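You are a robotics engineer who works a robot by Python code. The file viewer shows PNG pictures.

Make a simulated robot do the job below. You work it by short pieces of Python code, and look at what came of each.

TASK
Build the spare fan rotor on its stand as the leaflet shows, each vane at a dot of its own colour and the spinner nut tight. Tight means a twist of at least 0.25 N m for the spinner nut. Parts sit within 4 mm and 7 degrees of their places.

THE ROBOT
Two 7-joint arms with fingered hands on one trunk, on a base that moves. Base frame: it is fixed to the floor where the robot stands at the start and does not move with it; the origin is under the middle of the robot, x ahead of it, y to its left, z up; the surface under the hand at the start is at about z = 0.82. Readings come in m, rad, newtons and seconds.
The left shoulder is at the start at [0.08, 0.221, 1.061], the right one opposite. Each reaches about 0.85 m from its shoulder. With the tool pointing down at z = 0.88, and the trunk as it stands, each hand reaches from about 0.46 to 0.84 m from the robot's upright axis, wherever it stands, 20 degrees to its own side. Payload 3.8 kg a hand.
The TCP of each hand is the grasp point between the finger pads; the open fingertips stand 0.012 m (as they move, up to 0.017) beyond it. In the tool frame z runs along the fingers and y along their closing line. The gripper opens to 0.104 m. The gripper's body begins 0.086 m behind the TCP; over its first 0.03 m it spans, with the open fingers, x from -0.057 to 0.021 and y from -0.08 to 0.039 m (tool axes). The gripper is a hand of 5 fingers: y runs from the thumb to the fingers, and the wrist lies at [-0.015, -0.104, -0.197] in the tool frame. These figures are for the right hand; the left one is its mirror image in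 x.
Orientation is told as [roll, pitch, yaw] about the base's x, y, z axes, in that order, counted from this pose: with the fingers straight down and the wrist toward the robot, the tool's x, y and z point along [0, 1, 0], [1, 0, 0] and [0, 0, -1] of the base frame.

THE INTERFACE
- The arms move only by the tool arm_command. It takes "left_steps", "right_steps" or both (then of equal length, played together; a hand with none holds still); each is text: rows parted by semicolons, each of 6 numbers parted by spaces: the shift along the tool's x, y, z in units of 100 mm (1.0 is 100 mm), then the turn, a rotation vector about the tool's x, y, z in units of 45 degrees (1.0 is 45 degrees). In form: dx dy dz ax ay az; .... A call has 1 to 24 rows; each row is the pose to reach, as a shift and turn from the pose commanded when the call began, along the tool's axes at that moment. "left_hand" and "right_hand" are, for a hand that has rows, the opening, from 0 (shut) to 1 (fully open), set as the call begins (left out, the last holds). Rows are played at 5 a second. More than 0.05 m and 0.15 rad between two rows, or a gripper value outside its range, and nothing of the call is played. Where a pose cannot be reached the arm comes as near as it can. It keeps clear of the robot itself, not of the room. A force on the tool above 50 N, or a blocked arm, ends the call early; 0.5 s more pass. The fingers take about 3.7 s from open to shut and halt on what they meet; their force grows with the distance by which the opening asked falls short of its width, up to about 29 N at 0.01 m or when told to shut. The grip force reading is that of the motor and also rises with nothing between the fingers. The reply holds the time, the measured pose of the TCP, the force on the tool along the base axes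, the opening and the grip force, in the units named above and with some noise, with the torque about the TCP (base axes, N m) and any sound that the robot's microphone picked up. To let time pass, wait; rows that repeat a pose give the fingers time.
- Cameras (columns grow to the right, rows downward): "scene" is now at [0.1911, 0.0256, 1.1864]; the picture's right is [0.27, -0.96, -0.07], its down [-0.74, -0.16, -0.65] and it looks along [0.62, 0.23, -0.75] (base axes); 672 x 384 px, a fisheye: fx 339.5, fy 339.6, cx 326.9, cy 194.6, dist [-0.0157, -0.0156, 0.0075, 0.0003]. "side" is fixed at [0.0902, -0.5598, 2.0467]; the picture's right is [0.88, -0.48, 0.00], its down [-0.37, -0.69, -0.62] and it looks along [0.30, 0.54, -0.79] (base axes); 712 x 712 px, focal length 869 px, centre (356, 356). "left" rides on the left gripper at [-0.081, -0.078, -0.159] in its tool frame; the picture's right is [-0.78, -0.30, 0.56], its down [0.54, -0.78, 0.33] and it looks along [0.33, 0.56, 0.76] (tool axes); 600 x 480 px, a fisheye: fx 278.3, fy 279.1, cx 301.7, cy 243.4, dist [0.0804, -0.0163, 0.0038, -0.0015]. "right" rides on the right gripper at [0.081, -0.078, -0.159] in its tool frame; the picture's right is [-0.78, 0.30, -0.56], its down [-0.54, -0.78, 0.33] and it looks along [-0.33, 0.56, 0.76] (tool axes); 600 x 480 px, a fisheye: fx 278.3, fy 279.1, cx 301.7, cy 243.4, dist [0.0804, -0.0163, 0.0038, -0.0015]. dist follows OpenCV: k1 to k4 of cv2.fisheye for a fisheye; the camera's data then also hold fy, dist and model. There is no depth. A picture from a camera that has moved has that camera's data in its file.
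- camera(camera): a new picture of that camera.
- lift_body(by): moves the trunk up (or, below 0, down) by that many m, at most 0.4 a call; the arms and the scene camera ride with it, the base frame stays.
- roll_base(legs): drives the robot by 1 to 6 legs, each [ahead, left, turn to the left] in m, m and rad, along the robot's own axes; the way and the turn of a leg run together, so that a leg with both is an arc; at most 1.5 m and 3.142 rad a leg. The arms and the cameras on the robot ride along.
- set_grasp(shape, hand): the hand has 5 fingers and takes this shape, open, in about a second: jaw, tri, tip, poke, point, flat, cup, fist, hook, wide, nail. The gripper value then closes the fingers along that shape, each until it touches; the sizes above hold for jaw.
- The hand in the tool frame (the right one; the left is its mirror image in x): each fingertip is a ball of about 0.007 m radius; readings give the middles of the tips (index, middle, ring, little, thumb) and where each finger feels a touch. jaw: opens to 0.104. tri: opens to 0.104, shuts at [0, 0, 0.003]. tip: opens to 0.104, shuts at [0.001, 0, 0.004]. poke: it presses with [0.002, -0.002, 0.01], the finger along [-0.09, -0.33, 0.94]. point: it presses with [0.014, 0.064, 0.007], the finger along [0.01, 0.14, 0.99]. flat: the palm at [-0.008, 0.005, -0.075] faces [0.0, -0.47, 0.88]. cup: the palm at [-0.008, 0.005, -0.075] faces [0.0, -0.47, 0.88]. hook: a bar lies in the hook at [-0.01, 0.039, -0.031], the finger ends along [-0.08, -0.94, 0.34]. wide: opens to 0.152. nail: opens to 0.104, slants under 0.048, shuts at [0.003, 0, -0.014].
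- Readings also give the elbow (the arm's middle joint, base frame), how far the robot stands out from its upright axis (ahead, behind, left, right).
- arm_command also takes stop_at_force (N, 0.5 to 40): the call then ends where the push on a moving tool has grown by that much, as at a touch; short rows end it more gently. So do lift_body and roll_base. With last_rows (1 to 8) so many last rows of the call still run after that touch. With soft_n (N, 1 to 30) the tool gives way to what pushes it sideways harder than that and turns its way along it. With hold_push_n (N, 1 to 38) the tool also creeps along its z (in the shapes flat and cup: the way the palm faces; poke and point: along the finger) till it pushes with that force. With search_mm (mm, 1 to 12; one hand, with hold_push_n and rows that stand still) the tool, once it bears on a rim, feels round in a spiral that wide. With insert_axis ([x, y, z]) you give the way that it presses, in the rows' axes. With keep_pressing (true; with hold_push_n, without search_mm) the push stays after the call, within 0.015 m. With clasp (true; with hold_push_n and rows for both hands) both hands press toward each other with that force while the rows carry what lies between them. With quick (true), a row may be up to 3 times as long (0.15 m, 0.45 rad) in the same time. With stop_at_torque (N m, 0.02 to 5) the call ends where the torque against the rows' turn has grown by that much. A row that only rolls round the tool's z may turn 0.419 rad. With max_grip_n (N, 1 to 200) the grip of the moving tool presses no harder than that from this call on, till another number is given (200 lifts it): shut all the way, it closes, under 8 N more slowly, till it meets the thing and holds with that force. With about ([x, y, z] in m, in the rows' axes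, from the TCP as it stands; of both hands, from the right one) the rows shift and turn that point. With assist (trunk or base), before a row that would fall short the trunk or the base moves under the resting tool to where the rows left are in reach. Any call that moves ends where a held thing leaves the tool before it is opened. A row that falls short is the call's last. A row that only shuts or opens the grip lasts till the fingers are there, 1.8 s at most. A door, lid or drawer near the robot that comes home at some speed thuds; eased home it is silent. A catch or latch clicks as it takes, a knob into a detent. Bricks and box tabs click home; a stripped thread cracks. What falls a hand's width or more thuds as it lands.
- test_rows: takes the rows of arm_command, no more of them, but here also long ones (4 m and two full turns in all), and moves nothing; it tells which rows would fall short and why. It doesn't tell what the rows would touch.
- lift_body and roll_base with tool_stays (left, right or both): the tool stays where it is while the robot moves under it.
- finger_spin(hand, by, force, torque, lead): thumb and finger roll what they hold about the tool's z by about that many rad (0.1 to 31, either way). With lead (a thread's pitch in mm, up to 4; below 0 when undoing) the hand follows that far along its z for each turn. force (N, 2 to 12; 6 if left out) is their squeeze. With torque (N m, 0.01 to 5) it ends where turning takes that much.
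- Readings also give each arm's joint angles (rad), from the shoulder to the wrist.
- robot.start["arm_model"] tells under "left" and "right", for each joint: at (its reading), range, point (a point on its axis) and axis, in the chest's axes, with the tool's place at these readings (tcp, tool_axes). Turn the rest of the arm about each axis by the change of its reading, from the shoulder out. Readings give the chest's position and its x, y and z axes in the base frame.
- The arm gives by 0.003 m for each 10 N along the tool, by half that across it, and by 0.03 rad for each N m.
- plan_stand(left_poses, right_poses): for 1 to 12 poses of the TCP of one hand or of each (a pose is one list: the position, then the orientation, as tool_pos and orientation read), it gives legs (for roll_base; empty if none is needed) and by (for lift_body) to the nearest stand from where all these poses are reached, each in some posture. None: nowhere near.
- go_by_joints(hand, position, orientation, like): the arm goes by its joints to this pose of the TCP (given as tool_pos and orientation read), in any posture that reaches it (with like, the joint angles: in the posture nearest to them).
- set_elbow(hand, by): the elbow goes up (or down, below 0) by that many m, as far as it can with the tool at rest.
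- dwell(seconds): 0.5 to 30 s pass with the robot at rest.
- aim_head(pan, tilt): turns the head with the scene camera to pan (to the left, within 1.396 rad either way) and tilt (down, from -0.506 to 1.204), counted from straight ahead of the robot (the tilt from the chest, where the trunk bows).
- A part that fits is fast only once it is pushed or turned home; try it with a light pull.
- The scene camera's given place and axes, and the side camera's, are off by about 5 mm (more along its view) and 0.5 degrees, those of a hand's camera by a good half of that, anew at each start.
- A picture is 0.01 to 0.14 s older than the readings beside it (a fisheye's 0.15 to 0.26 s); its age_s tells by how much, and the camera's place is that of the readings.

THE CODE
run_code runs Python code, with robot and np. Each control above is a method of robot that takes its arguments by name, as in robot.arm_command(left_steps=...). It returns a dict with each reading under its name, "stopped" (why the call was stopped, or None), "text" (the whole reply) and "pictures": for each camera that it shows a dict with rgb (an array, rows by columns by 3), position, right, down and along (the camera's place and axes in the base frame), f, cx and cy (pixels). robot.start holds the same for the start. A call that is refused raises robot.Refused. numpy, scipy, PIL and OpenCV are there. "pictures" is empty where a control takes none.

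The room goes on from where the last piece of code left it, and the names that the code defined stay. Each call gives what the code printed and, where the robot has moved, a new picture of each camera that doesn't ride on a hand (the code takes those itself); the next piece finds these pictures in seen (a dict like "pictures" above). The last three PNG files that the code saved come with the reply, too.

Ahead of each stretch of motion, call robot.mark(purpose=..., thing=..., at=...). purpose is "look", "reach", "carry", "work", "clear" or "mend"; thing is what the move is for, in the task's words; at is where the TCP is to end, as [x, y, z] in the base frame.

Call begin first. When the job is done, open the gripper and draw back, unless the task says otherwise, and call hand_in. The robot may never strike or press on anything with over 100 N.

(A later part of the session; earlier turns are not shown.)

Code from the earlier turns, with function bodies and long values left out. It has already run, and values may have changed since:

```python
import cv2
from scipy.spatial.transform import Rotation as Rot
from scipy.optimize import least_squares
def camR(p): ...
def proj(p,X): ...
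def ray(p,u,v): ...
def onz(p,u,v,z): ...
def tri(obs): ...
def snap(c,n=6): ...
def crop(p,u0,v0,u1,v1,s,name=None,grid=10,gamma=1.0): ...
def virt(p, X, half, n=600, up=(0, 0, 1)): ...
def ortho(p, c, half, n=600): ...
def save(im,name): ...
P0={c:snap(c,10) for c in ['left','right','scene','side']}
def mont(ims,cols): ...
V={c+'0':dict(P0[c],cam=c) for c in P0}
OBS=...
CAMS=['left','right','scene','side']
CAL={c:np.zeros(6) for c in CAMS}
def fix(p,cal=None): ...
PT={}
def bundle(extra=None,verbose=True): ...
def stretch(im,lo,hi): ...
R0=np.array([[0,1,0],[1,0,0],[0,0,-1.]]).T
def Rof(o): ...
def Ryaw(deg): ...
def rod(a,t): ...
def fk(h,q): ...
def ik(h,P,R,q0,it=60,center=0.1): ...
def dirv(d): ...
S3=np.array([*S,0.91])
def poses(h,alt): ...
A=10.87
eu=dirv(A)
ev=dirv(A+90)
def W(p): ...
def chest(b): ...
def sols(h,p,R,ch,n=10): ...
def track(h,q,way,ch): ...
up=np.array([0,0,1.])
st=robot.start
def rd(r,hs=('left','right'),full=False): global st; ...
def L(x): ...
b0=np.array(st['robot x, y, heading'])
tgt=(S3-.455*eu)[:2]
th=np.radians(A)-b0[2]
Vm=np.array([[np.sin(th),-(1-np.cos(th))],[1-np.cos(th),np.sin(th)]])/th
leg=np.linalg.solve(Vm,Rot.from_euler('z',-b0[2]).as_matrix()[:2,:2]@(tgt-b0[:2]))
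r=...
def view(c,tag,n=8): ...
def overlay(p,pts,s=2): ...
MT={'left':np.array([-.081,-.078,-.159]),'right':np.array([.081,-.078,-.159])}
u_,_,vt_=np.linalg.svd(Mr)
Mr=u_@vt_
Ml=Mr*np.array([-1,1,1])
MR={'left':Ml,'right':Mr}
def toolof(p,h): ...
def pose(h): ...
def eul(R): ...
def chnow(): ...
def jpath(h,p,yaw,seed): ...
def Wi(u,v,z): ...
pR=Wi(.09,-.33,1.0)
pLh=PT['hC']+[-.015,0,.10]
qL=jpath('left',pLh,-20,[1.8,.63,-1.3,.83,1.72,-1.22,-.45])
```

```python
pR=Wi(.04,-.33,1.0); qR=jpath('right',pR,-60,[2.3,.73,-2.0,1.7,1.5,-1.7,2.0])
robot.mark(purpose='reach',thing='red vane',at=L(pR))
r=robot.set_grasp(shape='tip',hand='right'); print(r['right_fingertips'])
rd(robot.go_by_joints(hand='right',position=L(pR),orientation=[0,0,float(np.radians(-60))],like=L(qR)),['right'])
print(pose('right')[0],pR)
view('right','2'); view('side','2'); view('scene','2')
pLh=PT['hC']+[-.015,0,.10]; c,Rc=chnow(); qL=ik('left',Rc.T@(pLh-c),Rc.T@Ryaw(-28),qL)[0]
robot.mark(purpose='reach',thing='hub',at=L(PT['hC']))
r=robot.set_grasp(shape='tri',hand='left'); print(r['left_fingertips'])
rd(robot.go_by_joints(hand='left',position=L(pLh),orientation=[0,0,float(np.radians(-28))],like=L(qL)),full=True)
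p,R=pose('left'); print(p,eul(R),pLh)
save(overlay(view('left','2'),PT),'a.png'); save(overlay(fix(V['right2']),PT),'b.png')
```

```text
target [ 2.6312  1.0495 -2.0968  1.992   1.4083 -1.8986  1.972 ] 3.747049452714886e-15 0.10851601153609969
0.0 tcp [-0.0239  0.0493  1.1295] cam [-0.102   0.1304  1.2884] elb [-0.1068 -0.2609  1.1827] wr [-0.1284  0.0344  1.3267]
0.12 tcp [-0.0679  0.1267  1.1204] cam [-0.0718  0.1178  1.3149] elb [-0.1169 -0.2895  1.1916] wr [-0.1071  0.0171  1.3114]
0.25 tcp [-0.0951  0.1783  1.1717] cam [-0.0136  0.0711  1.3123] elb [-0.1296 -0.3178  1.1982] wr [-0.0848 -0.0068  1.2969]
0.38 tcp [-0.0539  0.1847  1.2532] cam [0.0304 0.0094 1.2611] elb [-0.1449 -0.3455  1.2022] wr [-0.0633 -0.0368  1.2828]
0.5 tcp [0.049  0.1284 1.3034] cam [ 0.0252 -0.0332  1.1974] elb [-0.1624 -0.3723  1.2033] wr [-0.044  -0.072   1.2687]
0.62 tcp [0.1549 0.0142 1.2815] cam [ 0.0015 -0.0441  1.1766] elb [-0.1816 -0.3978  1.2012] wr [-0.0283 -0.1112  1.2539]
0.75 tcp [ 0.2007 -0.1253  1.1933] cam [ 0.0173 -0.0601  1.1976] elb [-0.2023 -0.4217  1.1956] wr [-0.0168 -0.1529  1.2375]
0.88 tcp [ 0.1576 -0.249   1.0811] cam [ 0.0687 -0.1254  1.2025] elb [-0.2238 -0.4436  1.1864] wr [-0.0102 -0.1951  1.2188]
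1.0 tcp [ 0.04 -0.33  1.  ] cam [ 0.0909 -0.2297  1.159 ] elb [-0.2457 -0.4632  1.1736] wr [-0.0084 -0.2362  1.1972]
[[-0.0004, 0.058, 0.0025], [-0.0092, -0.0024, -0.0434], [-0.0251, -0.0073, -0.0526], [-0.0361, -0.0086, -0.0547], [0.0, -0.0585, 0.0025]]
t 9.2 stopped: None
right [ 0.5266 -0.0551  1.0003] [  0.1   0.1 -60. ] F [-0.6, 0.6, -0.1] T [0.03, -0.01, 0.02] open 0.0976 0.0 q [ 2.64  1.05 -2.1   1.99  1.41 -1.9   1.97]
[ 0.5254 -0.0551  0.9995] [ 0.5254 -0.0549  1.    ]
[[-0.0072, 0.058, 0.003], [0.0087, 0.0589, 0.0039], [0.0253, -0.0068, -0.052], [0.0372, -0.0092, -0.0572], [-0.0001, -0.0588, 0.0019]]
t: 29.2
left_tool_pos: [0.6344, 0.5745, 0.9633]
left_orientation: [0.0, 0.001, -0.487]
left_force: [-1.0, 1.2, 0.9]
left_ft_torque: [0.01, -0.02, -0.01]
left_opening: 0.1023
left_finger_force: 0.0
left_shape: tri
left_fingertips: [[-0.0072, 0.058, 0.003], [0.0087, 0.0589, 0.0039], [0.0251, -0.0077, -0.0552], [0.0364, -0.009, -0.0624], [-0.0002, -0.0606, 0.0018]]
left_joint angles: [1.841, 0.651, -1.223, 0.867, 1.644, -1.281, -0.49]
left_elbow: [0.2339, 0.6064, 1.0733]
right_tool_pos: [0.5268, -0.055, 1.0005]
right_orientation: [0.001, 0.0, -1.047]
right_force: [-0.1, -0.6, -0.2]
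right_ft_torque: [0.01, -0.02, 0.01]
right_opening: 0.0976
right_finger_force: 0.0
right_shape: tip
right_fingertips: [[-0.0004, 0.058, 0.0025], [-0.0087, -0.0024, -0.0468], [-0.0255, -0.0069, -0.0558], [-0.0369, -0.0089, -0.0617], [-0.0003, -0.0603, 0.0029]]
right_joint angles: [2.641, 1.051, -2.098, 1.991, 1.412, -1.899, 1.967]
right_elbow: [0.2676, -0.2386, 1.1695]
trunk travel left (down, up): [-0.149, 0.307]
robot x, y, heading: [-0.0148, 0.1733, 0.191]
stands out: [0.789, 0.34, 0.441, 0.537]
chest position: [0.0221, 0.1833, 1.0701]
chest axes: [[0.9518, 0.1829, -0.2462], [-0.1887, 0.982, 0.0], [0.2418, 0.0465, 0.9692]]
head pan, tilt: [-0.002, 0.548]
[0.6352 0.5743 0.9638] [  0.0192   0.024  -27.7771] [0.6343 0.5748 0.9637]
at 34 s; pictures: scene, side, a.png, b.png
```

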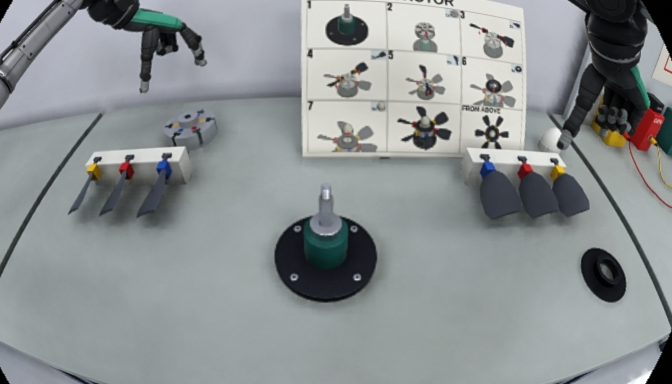

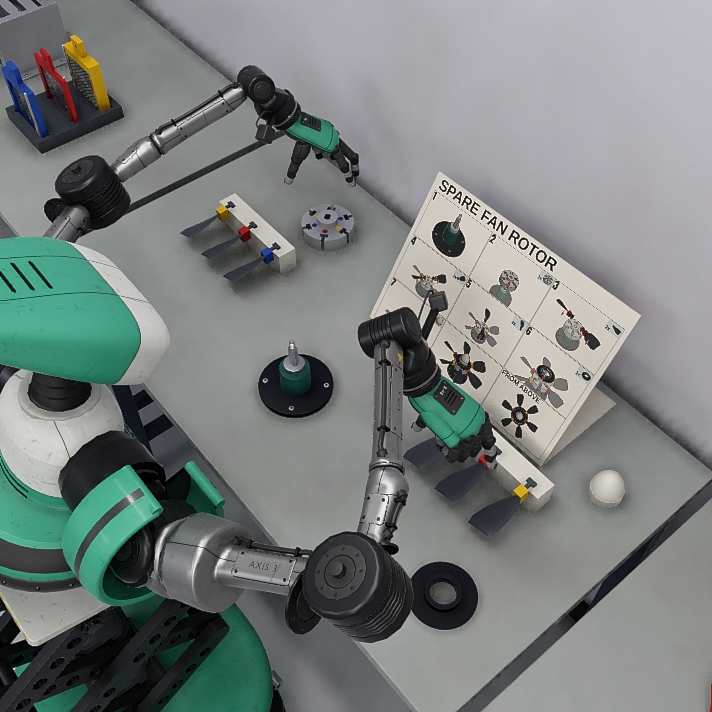

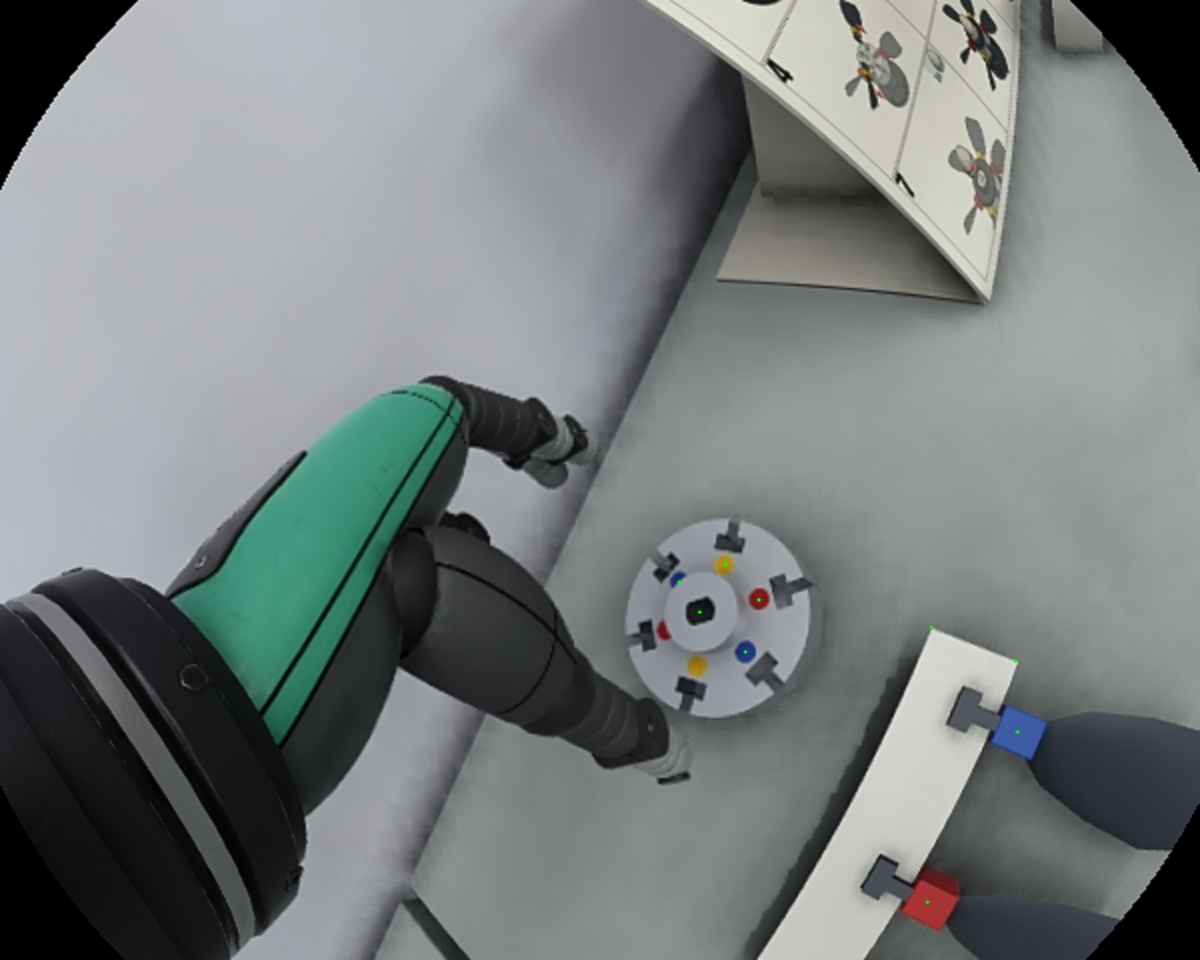

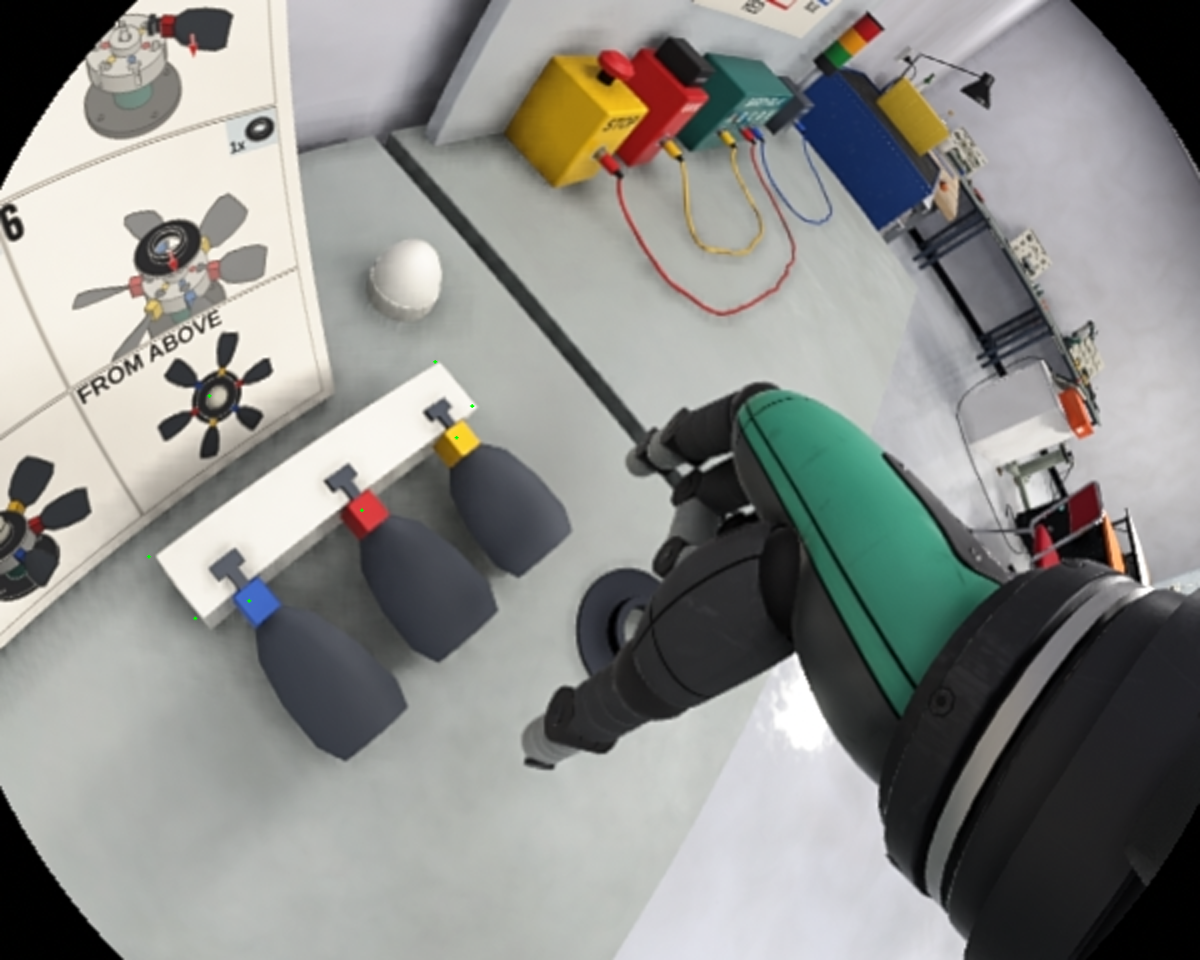

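```python
from scipy.ndimage import map_coordinates, gaussian_filter1d
def circ(r,n=32,a0=0,a1=360):
    a=np.radians(np.linspace(a0,a1,n,endpoint=False)); return np.c_[r*np.cos(a),r*np.sin(a),0*a],np.c_[-np.sin(a),np.cos(a),0*a]
def seg(a,b,n=6,m=.15):
    a=np.array(a,float);b=np.array(b,float); t=np.linspace(m,1-m,n)[:,None]; return a+(b-a)*t,np.tile((b-a)/np.linalg.norm(b-a),(n,1))
def cat(*o): return np.vstack([a for a,b in o]),np.vstack([b for a,b in o])
def rect(hu,hv,eu_=None):
    e1=eu if eu_ is None else eu_; e2=np.cross(up,e1)
    c=[e1*hu+e2*hv,-e1*hu+e2*hv,-e1*hu-e2*hv,e1*hu-e2*hv]; return cat(*[seg(c[i],c[(i+1)%4]) for i in range(4)])
def edges(p,P,T,rng_=2.0):
    uv=proj(p,P); t=proj(p,P+T*1e-4)-uv; t/=np.linalg.norm(t,axis=1)[:,None]+1e-12; n=np.c_[t[:,1],-t[:,0]]
    s=np.arange(-rng_-1,rng_+1.01,.125); Q=uv[:,None]+s[None,:,None]*n[:,None]
    im=p['rgb'].astype(np.float32)
    prof=cv2.remap(im,Q[...,0].astype(np.float32),Q[...,1].astype(np.float32),cv2.INTER_CUBIC)
    g=np.linalg.norm(gaussian_filter1d(prof,4,axis=1,order=1),axis=2)*8
    g[:,np.abs(s)>rng_]=0; k=g.argmax(1)
    return uv+s[k][:,None]*n,n,g.max(1),(np.abs(s[k])<rng_-.1)
def locate(p,X,out,uv0=None,rngs=(3.5,2,1.5)):
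    P,T=out; X=np.array(X,float)
    if uv0 is not None: X=onz(p,*uv0,X[2])
    for rg in rngs:
        E,n,g,ok=edges(p,X+P,T,rg); w=np.minimum(g/20,1)*ok
        f=lambda d:((proj(p,X+P+[d[0],d[1],0])-E)*n).sum(1)*w
        s=least_squares(f,[0,0],loss='soft_l1',f_scale=.3,x_scale=.001); X=X+[*s.x,0]
    return X,float(np.sqrt(np.mean(f(s.x)**2))),float(w.mean())
OUT={}
for n in ['sA','sB','sC','sD']: OUT[n]=circ(.0045)
for n in ['hR','hY','hB','hB2','hY2','hR2']: OUT[n]=circ(.005)
OUT['collar']=circ(.018)
for n in ['vRb','vRr','vRy','vLb','vLr','vLy']: OUT[n]=rect(.009,.008)
for r_ in 'LR':
    for s_,sv in (('L',-1),('R',1)):
        for f_,su in (('F',1),('B',-1)): OUT[r_+s_+f_]=cat(seg([0,0,0],su*eu*.025,8),seg([0,0,0],sv*ev*.016,8,.2))
PT['sD']=PT['sA']+PT['sC']-PT['sB']; hc=np.array([*PT['hC'][:2],PT['hR'][2]]); PT['hY2']=2*hc-PT['hY']
def addobs(v,names,show=False):
    p=fix(V[v]); o=[]
    for n in names:
        X,e,w=locate(p,PT[n],OUT[n]); o.append(f"{n}:{np.round((X-PT[n])[:2]*1000,1)} e{e:.2f} w{w:.1f}")
        if e<.6 and w>.4: OBS.setdefault(n,{})[v]=tuple(proj(p,X))
    print(v,' '.join(o))
LR=['LLF','LLB','LRB','LRF','vLy','vLr','vLb']; RR=['RLF','RLB','RRB','RRF','vRb','vRr','vRy']; SS=['sA','sB','sC','sD','collar']
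for n,uv in {'RLB':(77.5,277.5),'RLF':(100,309),'RRB':(219,181),'RRF':(238,203),'vRb':(128,300.5),'vRr':(183,255.5),'vRy':(230,219),'lf':(108,198)}.items(): OBS[n]['right2']=uv
bundle(verbose=False)
addobs('right2',RR)
addobs('left2',['hR','hY','hB','hY2','LRB','LRF','vLb','vLr'])
addobs('left1',LR+['hR','hY','hB','hY2','sA','sD','collar'])
addobs('right1',LR+['hR','hY','hB','hY2','sA','sB','sD','collar'])
addobs('scene1',LR+RR+SS)
addobs('side1',RR+['LRB','LRF','sA','hR','hY','hB','hB2'])
view('side','3'); addobs('side3',LR+['sA','sB','sC','collar'])
addobs('left0',['sA','sB','sD','collar','LRB','LRF','vLb','vLr']+RR)
addobs('right0',['sA','sB','sC','collar']+RR)
s=bundle()
```

```text
right2 RLF:[-0.5 -0.4] e0.08 w1.0 RLB:[0.2 0.5] e0.16 w1.0 RRB:[ 0.5 -0.6] e0.03 w1.0 RRF:[-1.  -0.7] e0.19 w1.0 vRb:[ 0.3 -0.7] e0.57 w1.0 vRr:[ 0.4 -1.1] e0.38 w1.0 vRy:[-0.1 -1.2] e0.28 w1.0
left2 hR:[0.7 1.1] e0.46 w1.0 hY:[1.2 2.3] e0.34 w1.0 hB:[0.5 1.6] e0.51 w1.0 hY2:[-2.9 -0.3] e0.35 w1.0 LRB:[0.2 1.6] e0.06 w1.0 LRF:[-0.7  1.2] e0.11 w1.0 vLb:[-0.2  1.3] e0.72 w1.0 vLr:[-1.2  2.1] e0.27 w0.9
left1 LLF:[1.7 3.3] e0.11 w1.0 LLB:[1.  2.3] e0.07 w1.0 LRB:[1.4 1.9] e0.06 w1.0 LRF:[0.  1.4] e0.06 w1.0 vLy:[0.7 2.3] e0.30 w1.0 vLr:[0.5 2.2] e0.22 w1.0 vLb:[0.9 2.3] e0.38 w1.0 hR:[1.7 0.7] e0.50 w1.0 hY:[1.6 1. ] e0.41 w1.0 hB:[0.7 1.8] e0.48 w1.0 hY2:[-2.2  1.4] e0.52 w0.9 sA:[-0.4  1.3] e0.27 w1.0 sD:[-2.8  1. ] e0.17 w1.0 collar:[0.1 1.1] e0.26 w0.9
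right1 LLF:[0.3 1.4] e0.04 w1.0 LLB:[-0.3  0.6] e0.00 w1.0 LRB:[0.1 1. ] e0.13 w1.0 LRF:[-1.1  0.6] e0.09 w1.0 vLy:[-0.8  1. ] e0.27 w1.0 vLr:[-0.7  0.7] e0.20 w1.0 vLb:[-0.2  1. ] e0.14 w1.0 hR:[0.3 0.8] e0.22 w1.0 hY:[ 0.7 -0.5] e0.44 w0.9 hB:[-0.5  1.1] e0.61 w0.9 hY2:[-3.5 -1.1] e0.58 w0.9 sA:[-0.4  1.1] e0.20 w1.0 sB:[-0.2  1.5] e0.29 w1.0 sD:[-3.3  0.9] e0.21 w1.0 collar:[-0.1  1.2] e0.43 w1.0
scene1 LLF:[0.9 1.8] e0.14 w1.0 LLB:[  3.8 -10.8] e0.24 w0.8 LRB:[0.8 0.5] e0.16 w1.0 LRF:[-0.   0.1] e0.06 w1.0 vLy:[0.9 1.6] e0.46 w1.0 vLr:[0.6 1.2] e0.48 w1.0 vLb:[0.8 1.1] e0.39 w1.0 RLF:[-0.7 -1.3] e0.06 w1.0 RLB:[0.4 0.1] e0.13 w1.0 RRB:[-0.5 -1.3] e0.08 w1.0 RRF:[-0.2 -1.2] e0.06 w0.9 vRb:[-0.4 -0.6] e0.47 w1.0 vRr:[ 0.3 -1.5] e0.35 w1.0 vRy:[-0.4 -1.7] e0.33 w0.9 sA:[-0.4  0. ] e0.31 w1.0 sB:[-0.  -0.2] e0.18 w1.0 sC:[-0.6 -0.1] e0.50 w1.0 sD:[-3.3 -0.1] e0.52 w1.0 collar:[0.1 0. ] e0.26 w0.8
side1 RLF:[-0.6 -0.5] e0.03 w1.0 RLB:[0.4 0.6] e0.04 w1.0 RRB:[ 0.  -0.2] e0.04 w1.0 RRF:[-0.7 -0.1] e0.08 w1.0 vRb:[-0.2 -0.1] e0.33 w1.0 vRr:[ 0.1 -0.9] e0.32 w1.0 vRy:[-0.4 -0.9] e0.15 w1.0 LRB:[-0.1 -0.2] e0.17 w1.0 LRF:[-0.7 -0.5] e0.06 w1.0 sA:[-0.2 -0.3] e0.17 w0.9 hR:[-1.1 -1.9] e0.69 w0.8 hY:[0.2 0.3] e0.58 w0.9 hB:[-0.4 -0.3] e0.48 w1.0 hB2:[ 0.2 -0.2] e0.55 w0.9
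side3 LLF:[0.6 0.7] e0.08 w1.0 LLB:[-0.2 -0.4] e0.06 w1.0 LRB:[ 0.1 -0.1] e0.04 w1.0 LRF:[-0.7 -0.4] e0.08 w1.0 vLy:[-0.6 -0.1] e0.30 w1.0 vLr:[-0.5 -0.5] e0.39 w1.0 vLb:[ 0.1 -0.2] e0.37 w1.0 sA:[-0.3 -0.5] e0.27 w1.0 sB:[-0.2 -0.5] e0.40 w0.9 sC:[ 0.  -0.3] e0.19 w0.9 collar:[ 0.2 -0. ] e0.41 w0.9
left0 sA:[0. 0.] e0.19 w1.0 sB:[-0.1  0.1] e0.12 w0.8 sD:[-2.8  0.1] e0.23 w1.0 collar:[ 0.4 -0. ] e0.26 w1.0 LRB:[ 0.9 -0. ] e0.18 w1.0 LRF:[-0.1 -0.2] e0.09 w1.0 vLb:[0.9 0.3] e0.28 w1.0 vLr:[0.1 0.2] e0.46 w1.0 RLF:[-0.6 -0.4] e0.09 w1.0 RLB:[0.1 0.8] e0.06 w1.0 RRB:[-0.2  0.5] e0.09 w1.0 RRF:[-1.   0.6] e0.11 w1.0 vRb:[0.1 0.4] e0.37 w1.0 vRr:[-0.1 -0. ] e0.21 w1.0 vRy:[-0.7 -0.2] e0.22 w1.0
right0 sA:[-0.4 -0.5] e0.11 w1.0 sB:[-0.3 -0.2] e0.15 w1.0 sC:[-0.5 -0.1] e0.24 w1.0 collar:[-0.1 -0.2] e0.16 w0.9 RLF:[-0.6 -0.2] e0.10 w1.0 RLB:[0.4 1. ] e0.12 w1.0 RRB:[ 1.  -0.3] e0.16 w1.0 RRF:[-0.5  0.2] e0.09 w1.0 vRb:[-0.1 -0.6] e0.35 w1.0 vRr:[ 0.3 -0.4] e0.34 w1.0 vRy:[-0.5 -0.9] e0.45 w1.0
left [ 0.0048 -0.0026  0.0015 -0.0005  0.0012 -0.0011]
right [-0.0031  0.0025 -0.0049  0.0015  0.0035 -0.0097]
scene [-0.0059 -0.0021  0.0034 -0.0025  0.0005  0.004 ]
side [ 0.0056 -0.0031 -0.0019 -0.0017  0.0051 -0.0045]
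sA [0.3765 0.2923 0.8369] 0.4
sB [0.3905 0.2185 0.8369] 0.5
sC [0.4642 0.2326 0.8369] 0.2
hR [0.6291 0.5546 0.8531] 0.2
hY [0.6559 0.5502 0.8532] 0.8
hB [0.6191 0.5802 0.8528] 0.3
hB2 [0.6733 0.5726 0.8522] 0.4
hC [0.6466 0.5769 0.8658] 0.1
LLF [0.474  0.7121 0.8729] 0.4
LLB [0.5121 0.7194 0.8729] 4.6
LRB [0.5494 0.5222 0.8729] 0.6
LRF [0.512  0.515  0.8729] 0.5
RLF [0.5984 0.0625 0.8729] 0.4
RLB [0.636  0.0695 0.8729] 0.4
RRB [ 0.6737 -0.1273  0.8729] 0.4
RRF [ 0.6362 -0.1345  0.8729] 0.4
lf [0.7036 0.0063 0.8675] 0.4
tip [0.4207 0.2622 0.9515] 0.3
collar [0.4204 0.2624 0.8928] 0.4
vRb [0.593  0.0355 0.8759] 0.3
vRr [ 0.6073 -0.038   0.8759] 0.3
vRy [ 0.6213 -0.1116  0.8759] 0.4
vLy [0.4691 0.6854 0.8759] 0.2
vLr [0.4826 0.6116 0.876 ] 0.9
vLb [0.4969 0.5375 0.8758] 0.5
hY2 [0.6375 0.6024 0.8505] 0.6
sD [0.4504 0.3065 0.8361] 0.2
at 40 s; pictures: none, as the robot has not moved
```

```python
del OBS['LLB']['scene1']
PRE=np.zeros(3)
def premove(p,d):
    Rz=Rot.from_euler('z',d[2]).as_matrix(); q=dict(p); q['position']=Rz@p['position']+[d[0],d[1],0]
    for k in ['right','down','along']: q[k]=Rz@p[k]
    return q
GRP=[['LLF','LLB','LRB','LRF','RLF','RLB','RRB','RRF'],['sA','sB','sC','sD'],['vRb','vRr','vRy','vLy','vLr','vLb'],['hR','hY','hB','hB2','hY2']]
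def bundle(presig=.005,verbose=True):
    names=[n for n in OBS if len(OBS[n])>1]
    X0=[PT[n] if n in PT else tri([(fix(V[v]),*uv) for v,uv in OBS[n].items()])[0] for n in names]
    idx={v:[i for i,n in enumerate(names) if v in OBS[n]] for v in V}; idx={v:i for v,i in idx.items() if i}
    ob={v:np.array([OBS[names[i]][v] for i in idx[v]]) for v in idx}
    def res(x,parts=False):
        cal={c:x[6*i:6*i+6] for i,c in enumerate(CAMS)}; XX=x[27:].reshape(-1,3); X=dict(zip(names,XX)); pre=x[24:27]
        r=[];d={}
        for v in idx:
            p=fix(V[v],cal[V[v]['cam']])
            if v in('left0','right0','scene0'): p=premove(p,pre)
            e=proj(p,XX[idx[v]])-ob[v]; d[v]=e
            r+=list(e.ravel()/V[v].get('sig',.25))
        for c in CAMS:
            k=.55 if c in('left','right') else 1
            r+=list(cal[c][:3]/(.006*k))+list(cal[c][3:]/(np.array([.004,.004,.008])*k))
        for grp in GRP:
            z=np.array([X[n][2] for n in grp if n in X]); r+=list((z-z.mean())/.0003)
        m=(X['sA']+X['sC'])/2
        r+=list((X['tip']-m)[:2]/.0005)+list((X['collar']-m)[:2]/.0005)+list(pre/presig)
        return (cal,X,d,pre) if parts else np.array(r)
    s=least_squares(res,np.r_[np.concatenate([CAL[c] for c in CAMS]),0,0,0,np.ravel(X0)],loss='soft_l1',f_scale=2,x_scale=.001)
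    cal,X,d,pre=res(s.x,True); CAL.update(cal); PT.update(X); PRE[:]=pre
    sd=np.sqrt(np.diag(np.linalg.inv(s.jac.T@s.jac)))
    print('cost',round(s.cost,1),'pre',pre,{v:float(np.sqrt((e**2).mean()).round(2)) for v,e in d.items()})
    for i,c in enumerate(CAMS): print(c,cal[c],'+-',sd[6*i:6*i+6])
    for i,n in enumerate(names):
        if verbose is True or n in (verbose or []): print(n,X[n],sd[27+3*i:30+3*i])
    return s
key=['collar','tip','hC','hR','vLr','vRr']
bundle(1e-5,key); bundle(.005,key)
p=fix(V['left2'])
save(mont([ortho(p,[*PT['hC'][:2],PT['hR'][2]],.06,720),ortho(p,PT['hC'],.03,720),ortho(p,PT['vLb']+.012*eu,.03,720),ortho(fix(V['right2']),PT['vRb']+.012*eu,.03,720)],2),'a.png')
crop(V['right2'],0,0,170,240,6,'b.png',20,gamma=1.3);
```

```text
cost 113.7 pre [ 0.  0. -0.] {'left0': 0.25, 'right0': 0.17, 'scene0': 0.24, 'side0': 0.17, 'left1': 0.26, 'right1': 0.25, 'scene1': 0.15, 'side1': 0.11, 'right2': 0.2, 'left2': 0.3, 'side3': 0.08}
left [ 0.0043 -0.0017  0.0026 -0.0026  0.0013 -0.0038] +- [0.0009 0.0009 0.0008 0.0011 0.0007 0.0013]
right [-0.0061  0.0015 -0.0056  0.0023  0.0034 -0.0127] +- [0.0015 0.0011 0.0008 0.0009 0.0008 0.0014]
scene [-0.0083 -0.002   0.0041 -0.0034 -0.0006  0.0019] +- [0.0016 0.0007 0.0005 0.0005 0.0013 0.0012]
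side [ 0.0044 -0.0043 -0.0002 -0.004   0.0043 -0.008 ] +- [0.0014 0.0014 0.001  0.0022 0.0023 0.002 ]
hR [0.6289 0.5558 0.8565] [0.0005 0.0006 0.0017]
hC [0.6464 0.578  0.8694] [0.0011 0.0015 0.0021]
tip [0.4205 0.263  0.9543] [0.0004 0.0005 0.0016]
collar [0.4203 0.2632 0.8957] [0.0003 0.0004 0.0016]
vRr [ 0.6076 -0.0373  0.8789] [0.0004 0.0004 0.0016]
vLr [0.4824 0.6126 0.8791] [0.0005 0.0006 0.0016]
cost 111.4 pre [-0.0001  0.0008 -0.001 ] {'left0': 0.24, 'right0': 0.17, 'scene0': 0.24, 'side0': 0.17, 'left1': 0.26, 'right1': 0.24, 'scene1': 0.15, 'side1': 0.12, 'right2': 0.2, 'left2': 0.3, 'side3': 0.08}
left [ 0.0055 -0.002   0.0034 -0.0018  0.0012 -0.0039] +- [0.0013 0.0011 0.0014 0.0015 0.0014 0.0014]
right [-0.0062  0.002  -0.0044  0.0023  0.0038 -0.0123] +- [0.0016 0.0013 0.0014 0.0012 0.001  0.0014]
scene [-0.0069 -0.0014  0.0047 -0.003  -0.0008  0.0019] +- [0.0017 0.0012 0.0012 0.0007 0.0013 0.0012]
side [ 0.0051 -0.0036 -0.0002 -0.0034  0.0035 -0.0067] +- [0.0015 0.0016 0.0015 0.0022 0.0023 0.0031]
hR [0.6282 0.5554 0.8562] [0.0013 0.0014 0.002 ]
hC [0.6457 0.5775 0.8692] [0.0016 0.002  0.0023]
tip [0.4201 0.2629 0.9543] [0.0007 0.0008 0.0018]
collar [0.4198 0.263  0.8958] [0.0007 0.0007 0.0019]
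vRr [ 0.6071 -0.0371  0.8788] [0.001  0.0007 0.0019]
vLr [0.4817 0.612  0.8789] [0.0011 0.0015 0.0019]
at 40 s; pictures: a.png, b.png
```

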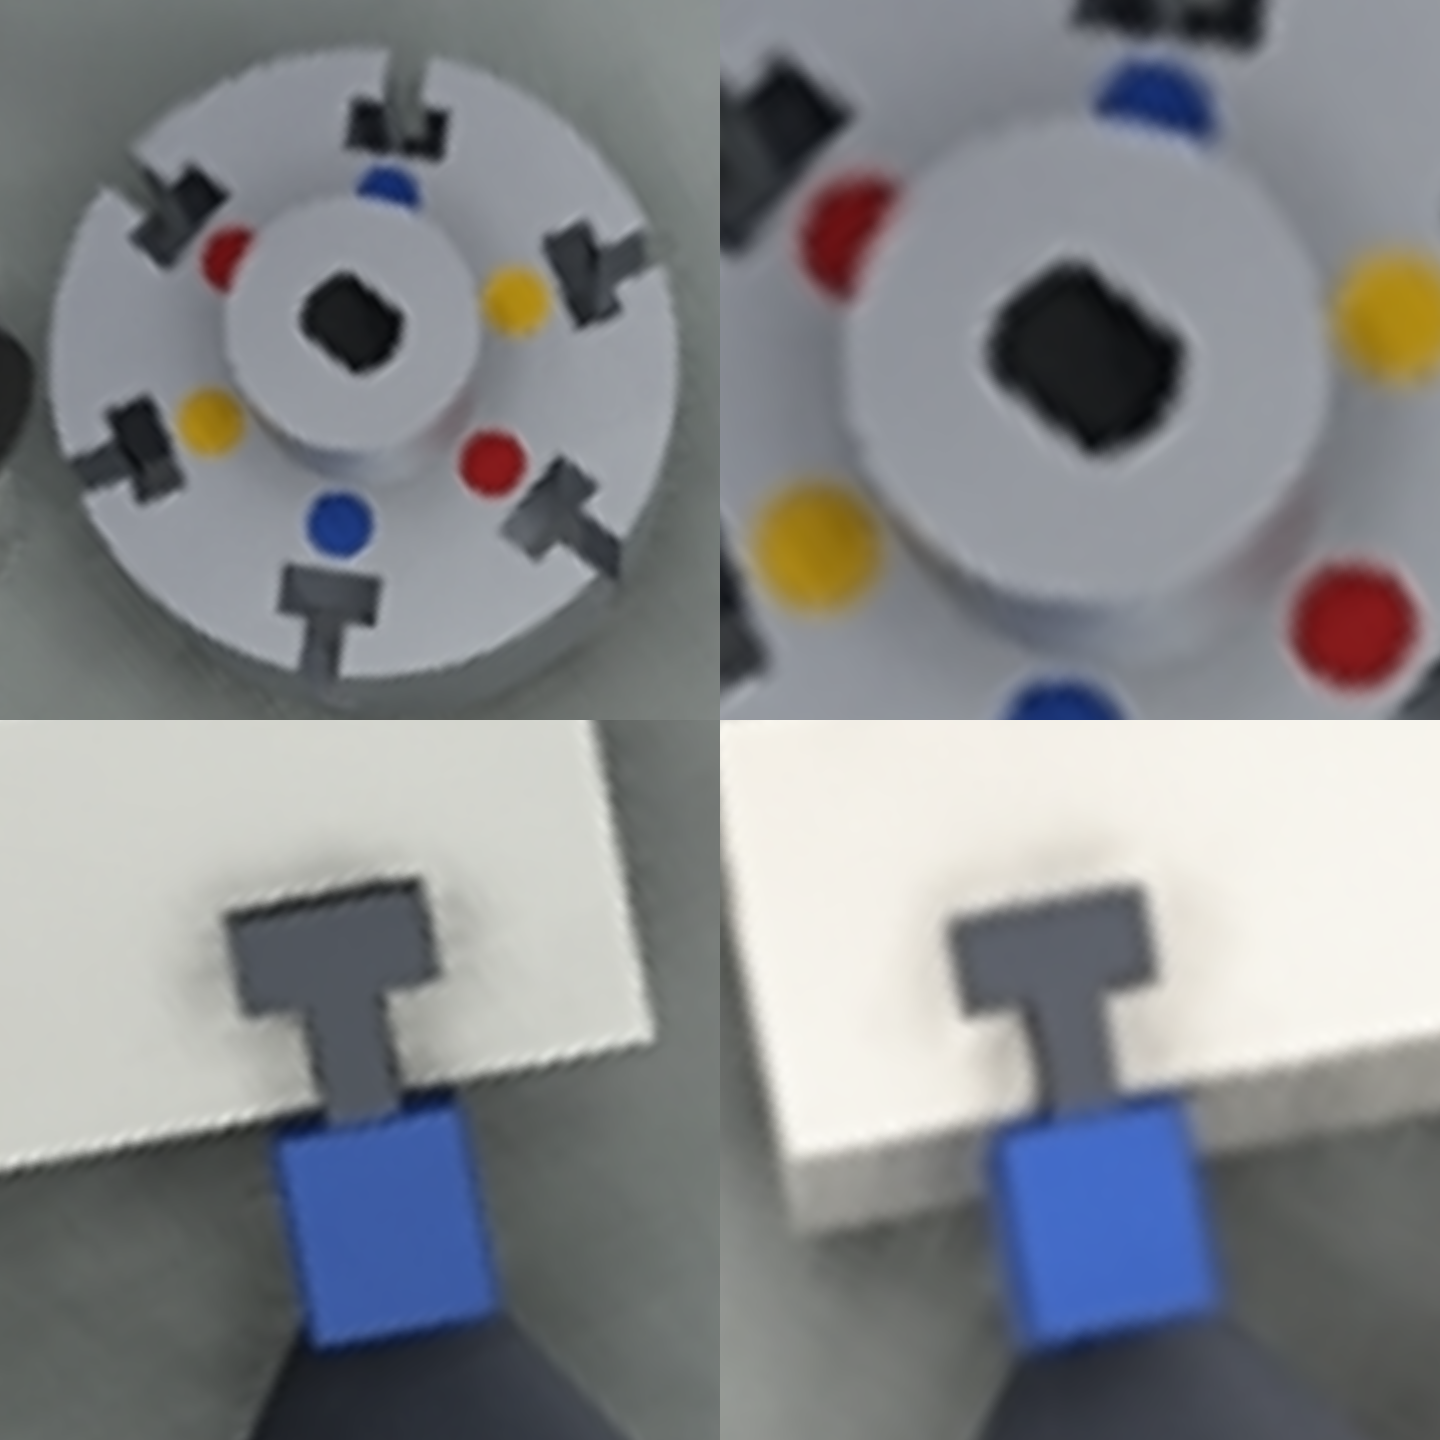

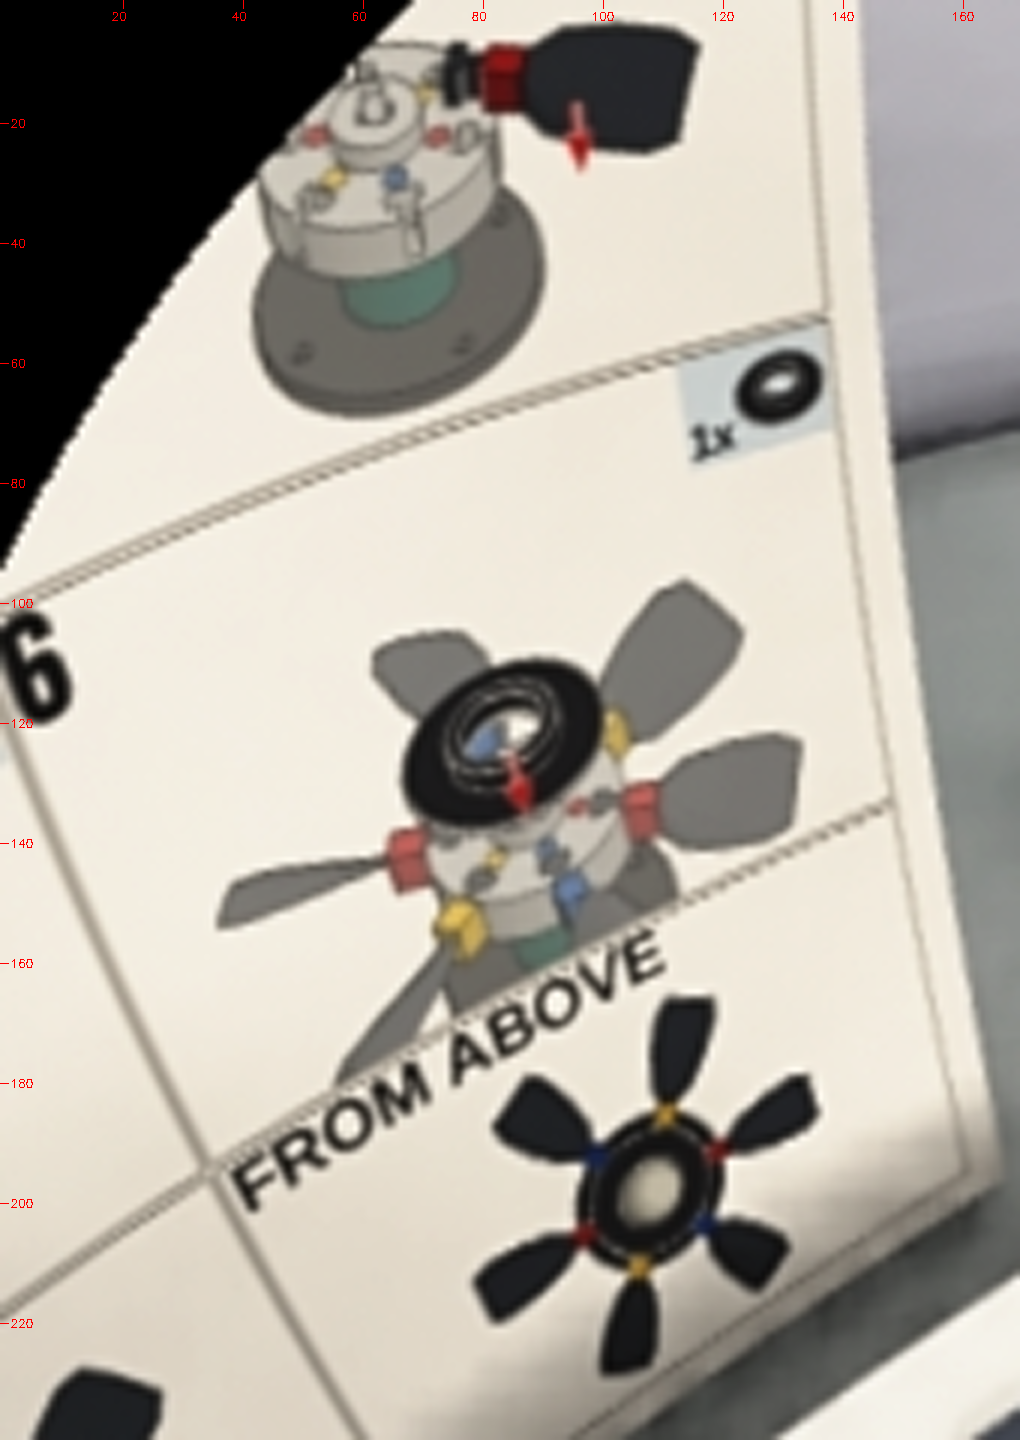

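```python
def draw(im,q,P,col=(0,255,0),closed=True,th=1):
    uv=proj(q,P); cv2.polylines(im,[np.round(uv*16).astype(np.int32)],closed,col,th,cv2.LINE_AA,4)
def ball(q,X,r):
    a=X-q['position']; a/=np.linalg.norm(a); e1=np.cross(a,[.3,.2,1]); e1/=np.linalg.norm(e1); e2=np.cross(a,e1); t=np.linspace(0,6.283,40)[:,None]
    return X+r*(e1*np.cos(t)+e2*np.sin(t))
ims=[]
for h in ['left','right']:
    v=V[h+'2']; tp,tR=toolof(v,h); tips=np.array(st[h+'_fingertips'])
    if h=='right': v=dict(snap('right',4),cam='right'); tp,tR=toolof(v,h)
    for k in [0,4]:
        X=tp+tR@tips[k]; q=virt(fix(v),X,.025,480,up=-tR[:,2]); im=q['rgb'].copy()
        for j in range(5): draw(im,q,ball(q,tp+tR@tips[j],.007))
        ims.append(im)
for cv in ['scene','side']:
    v=dict(snap(cv,4),cam=cv); tp,tR=pose('left'); tips=np.array(st['left_fingertips'])
    q=virt(fix(v),tp,.08,480); im=q['rgb'].copy()
    for j in [0,1,4]: draw(im,q,ball(q,tp+tR@tips[j],.007))
    ims.append(im)
save(mont(ims,3),'a.png')
```

```text
at 49 s; pictures: a.png
```

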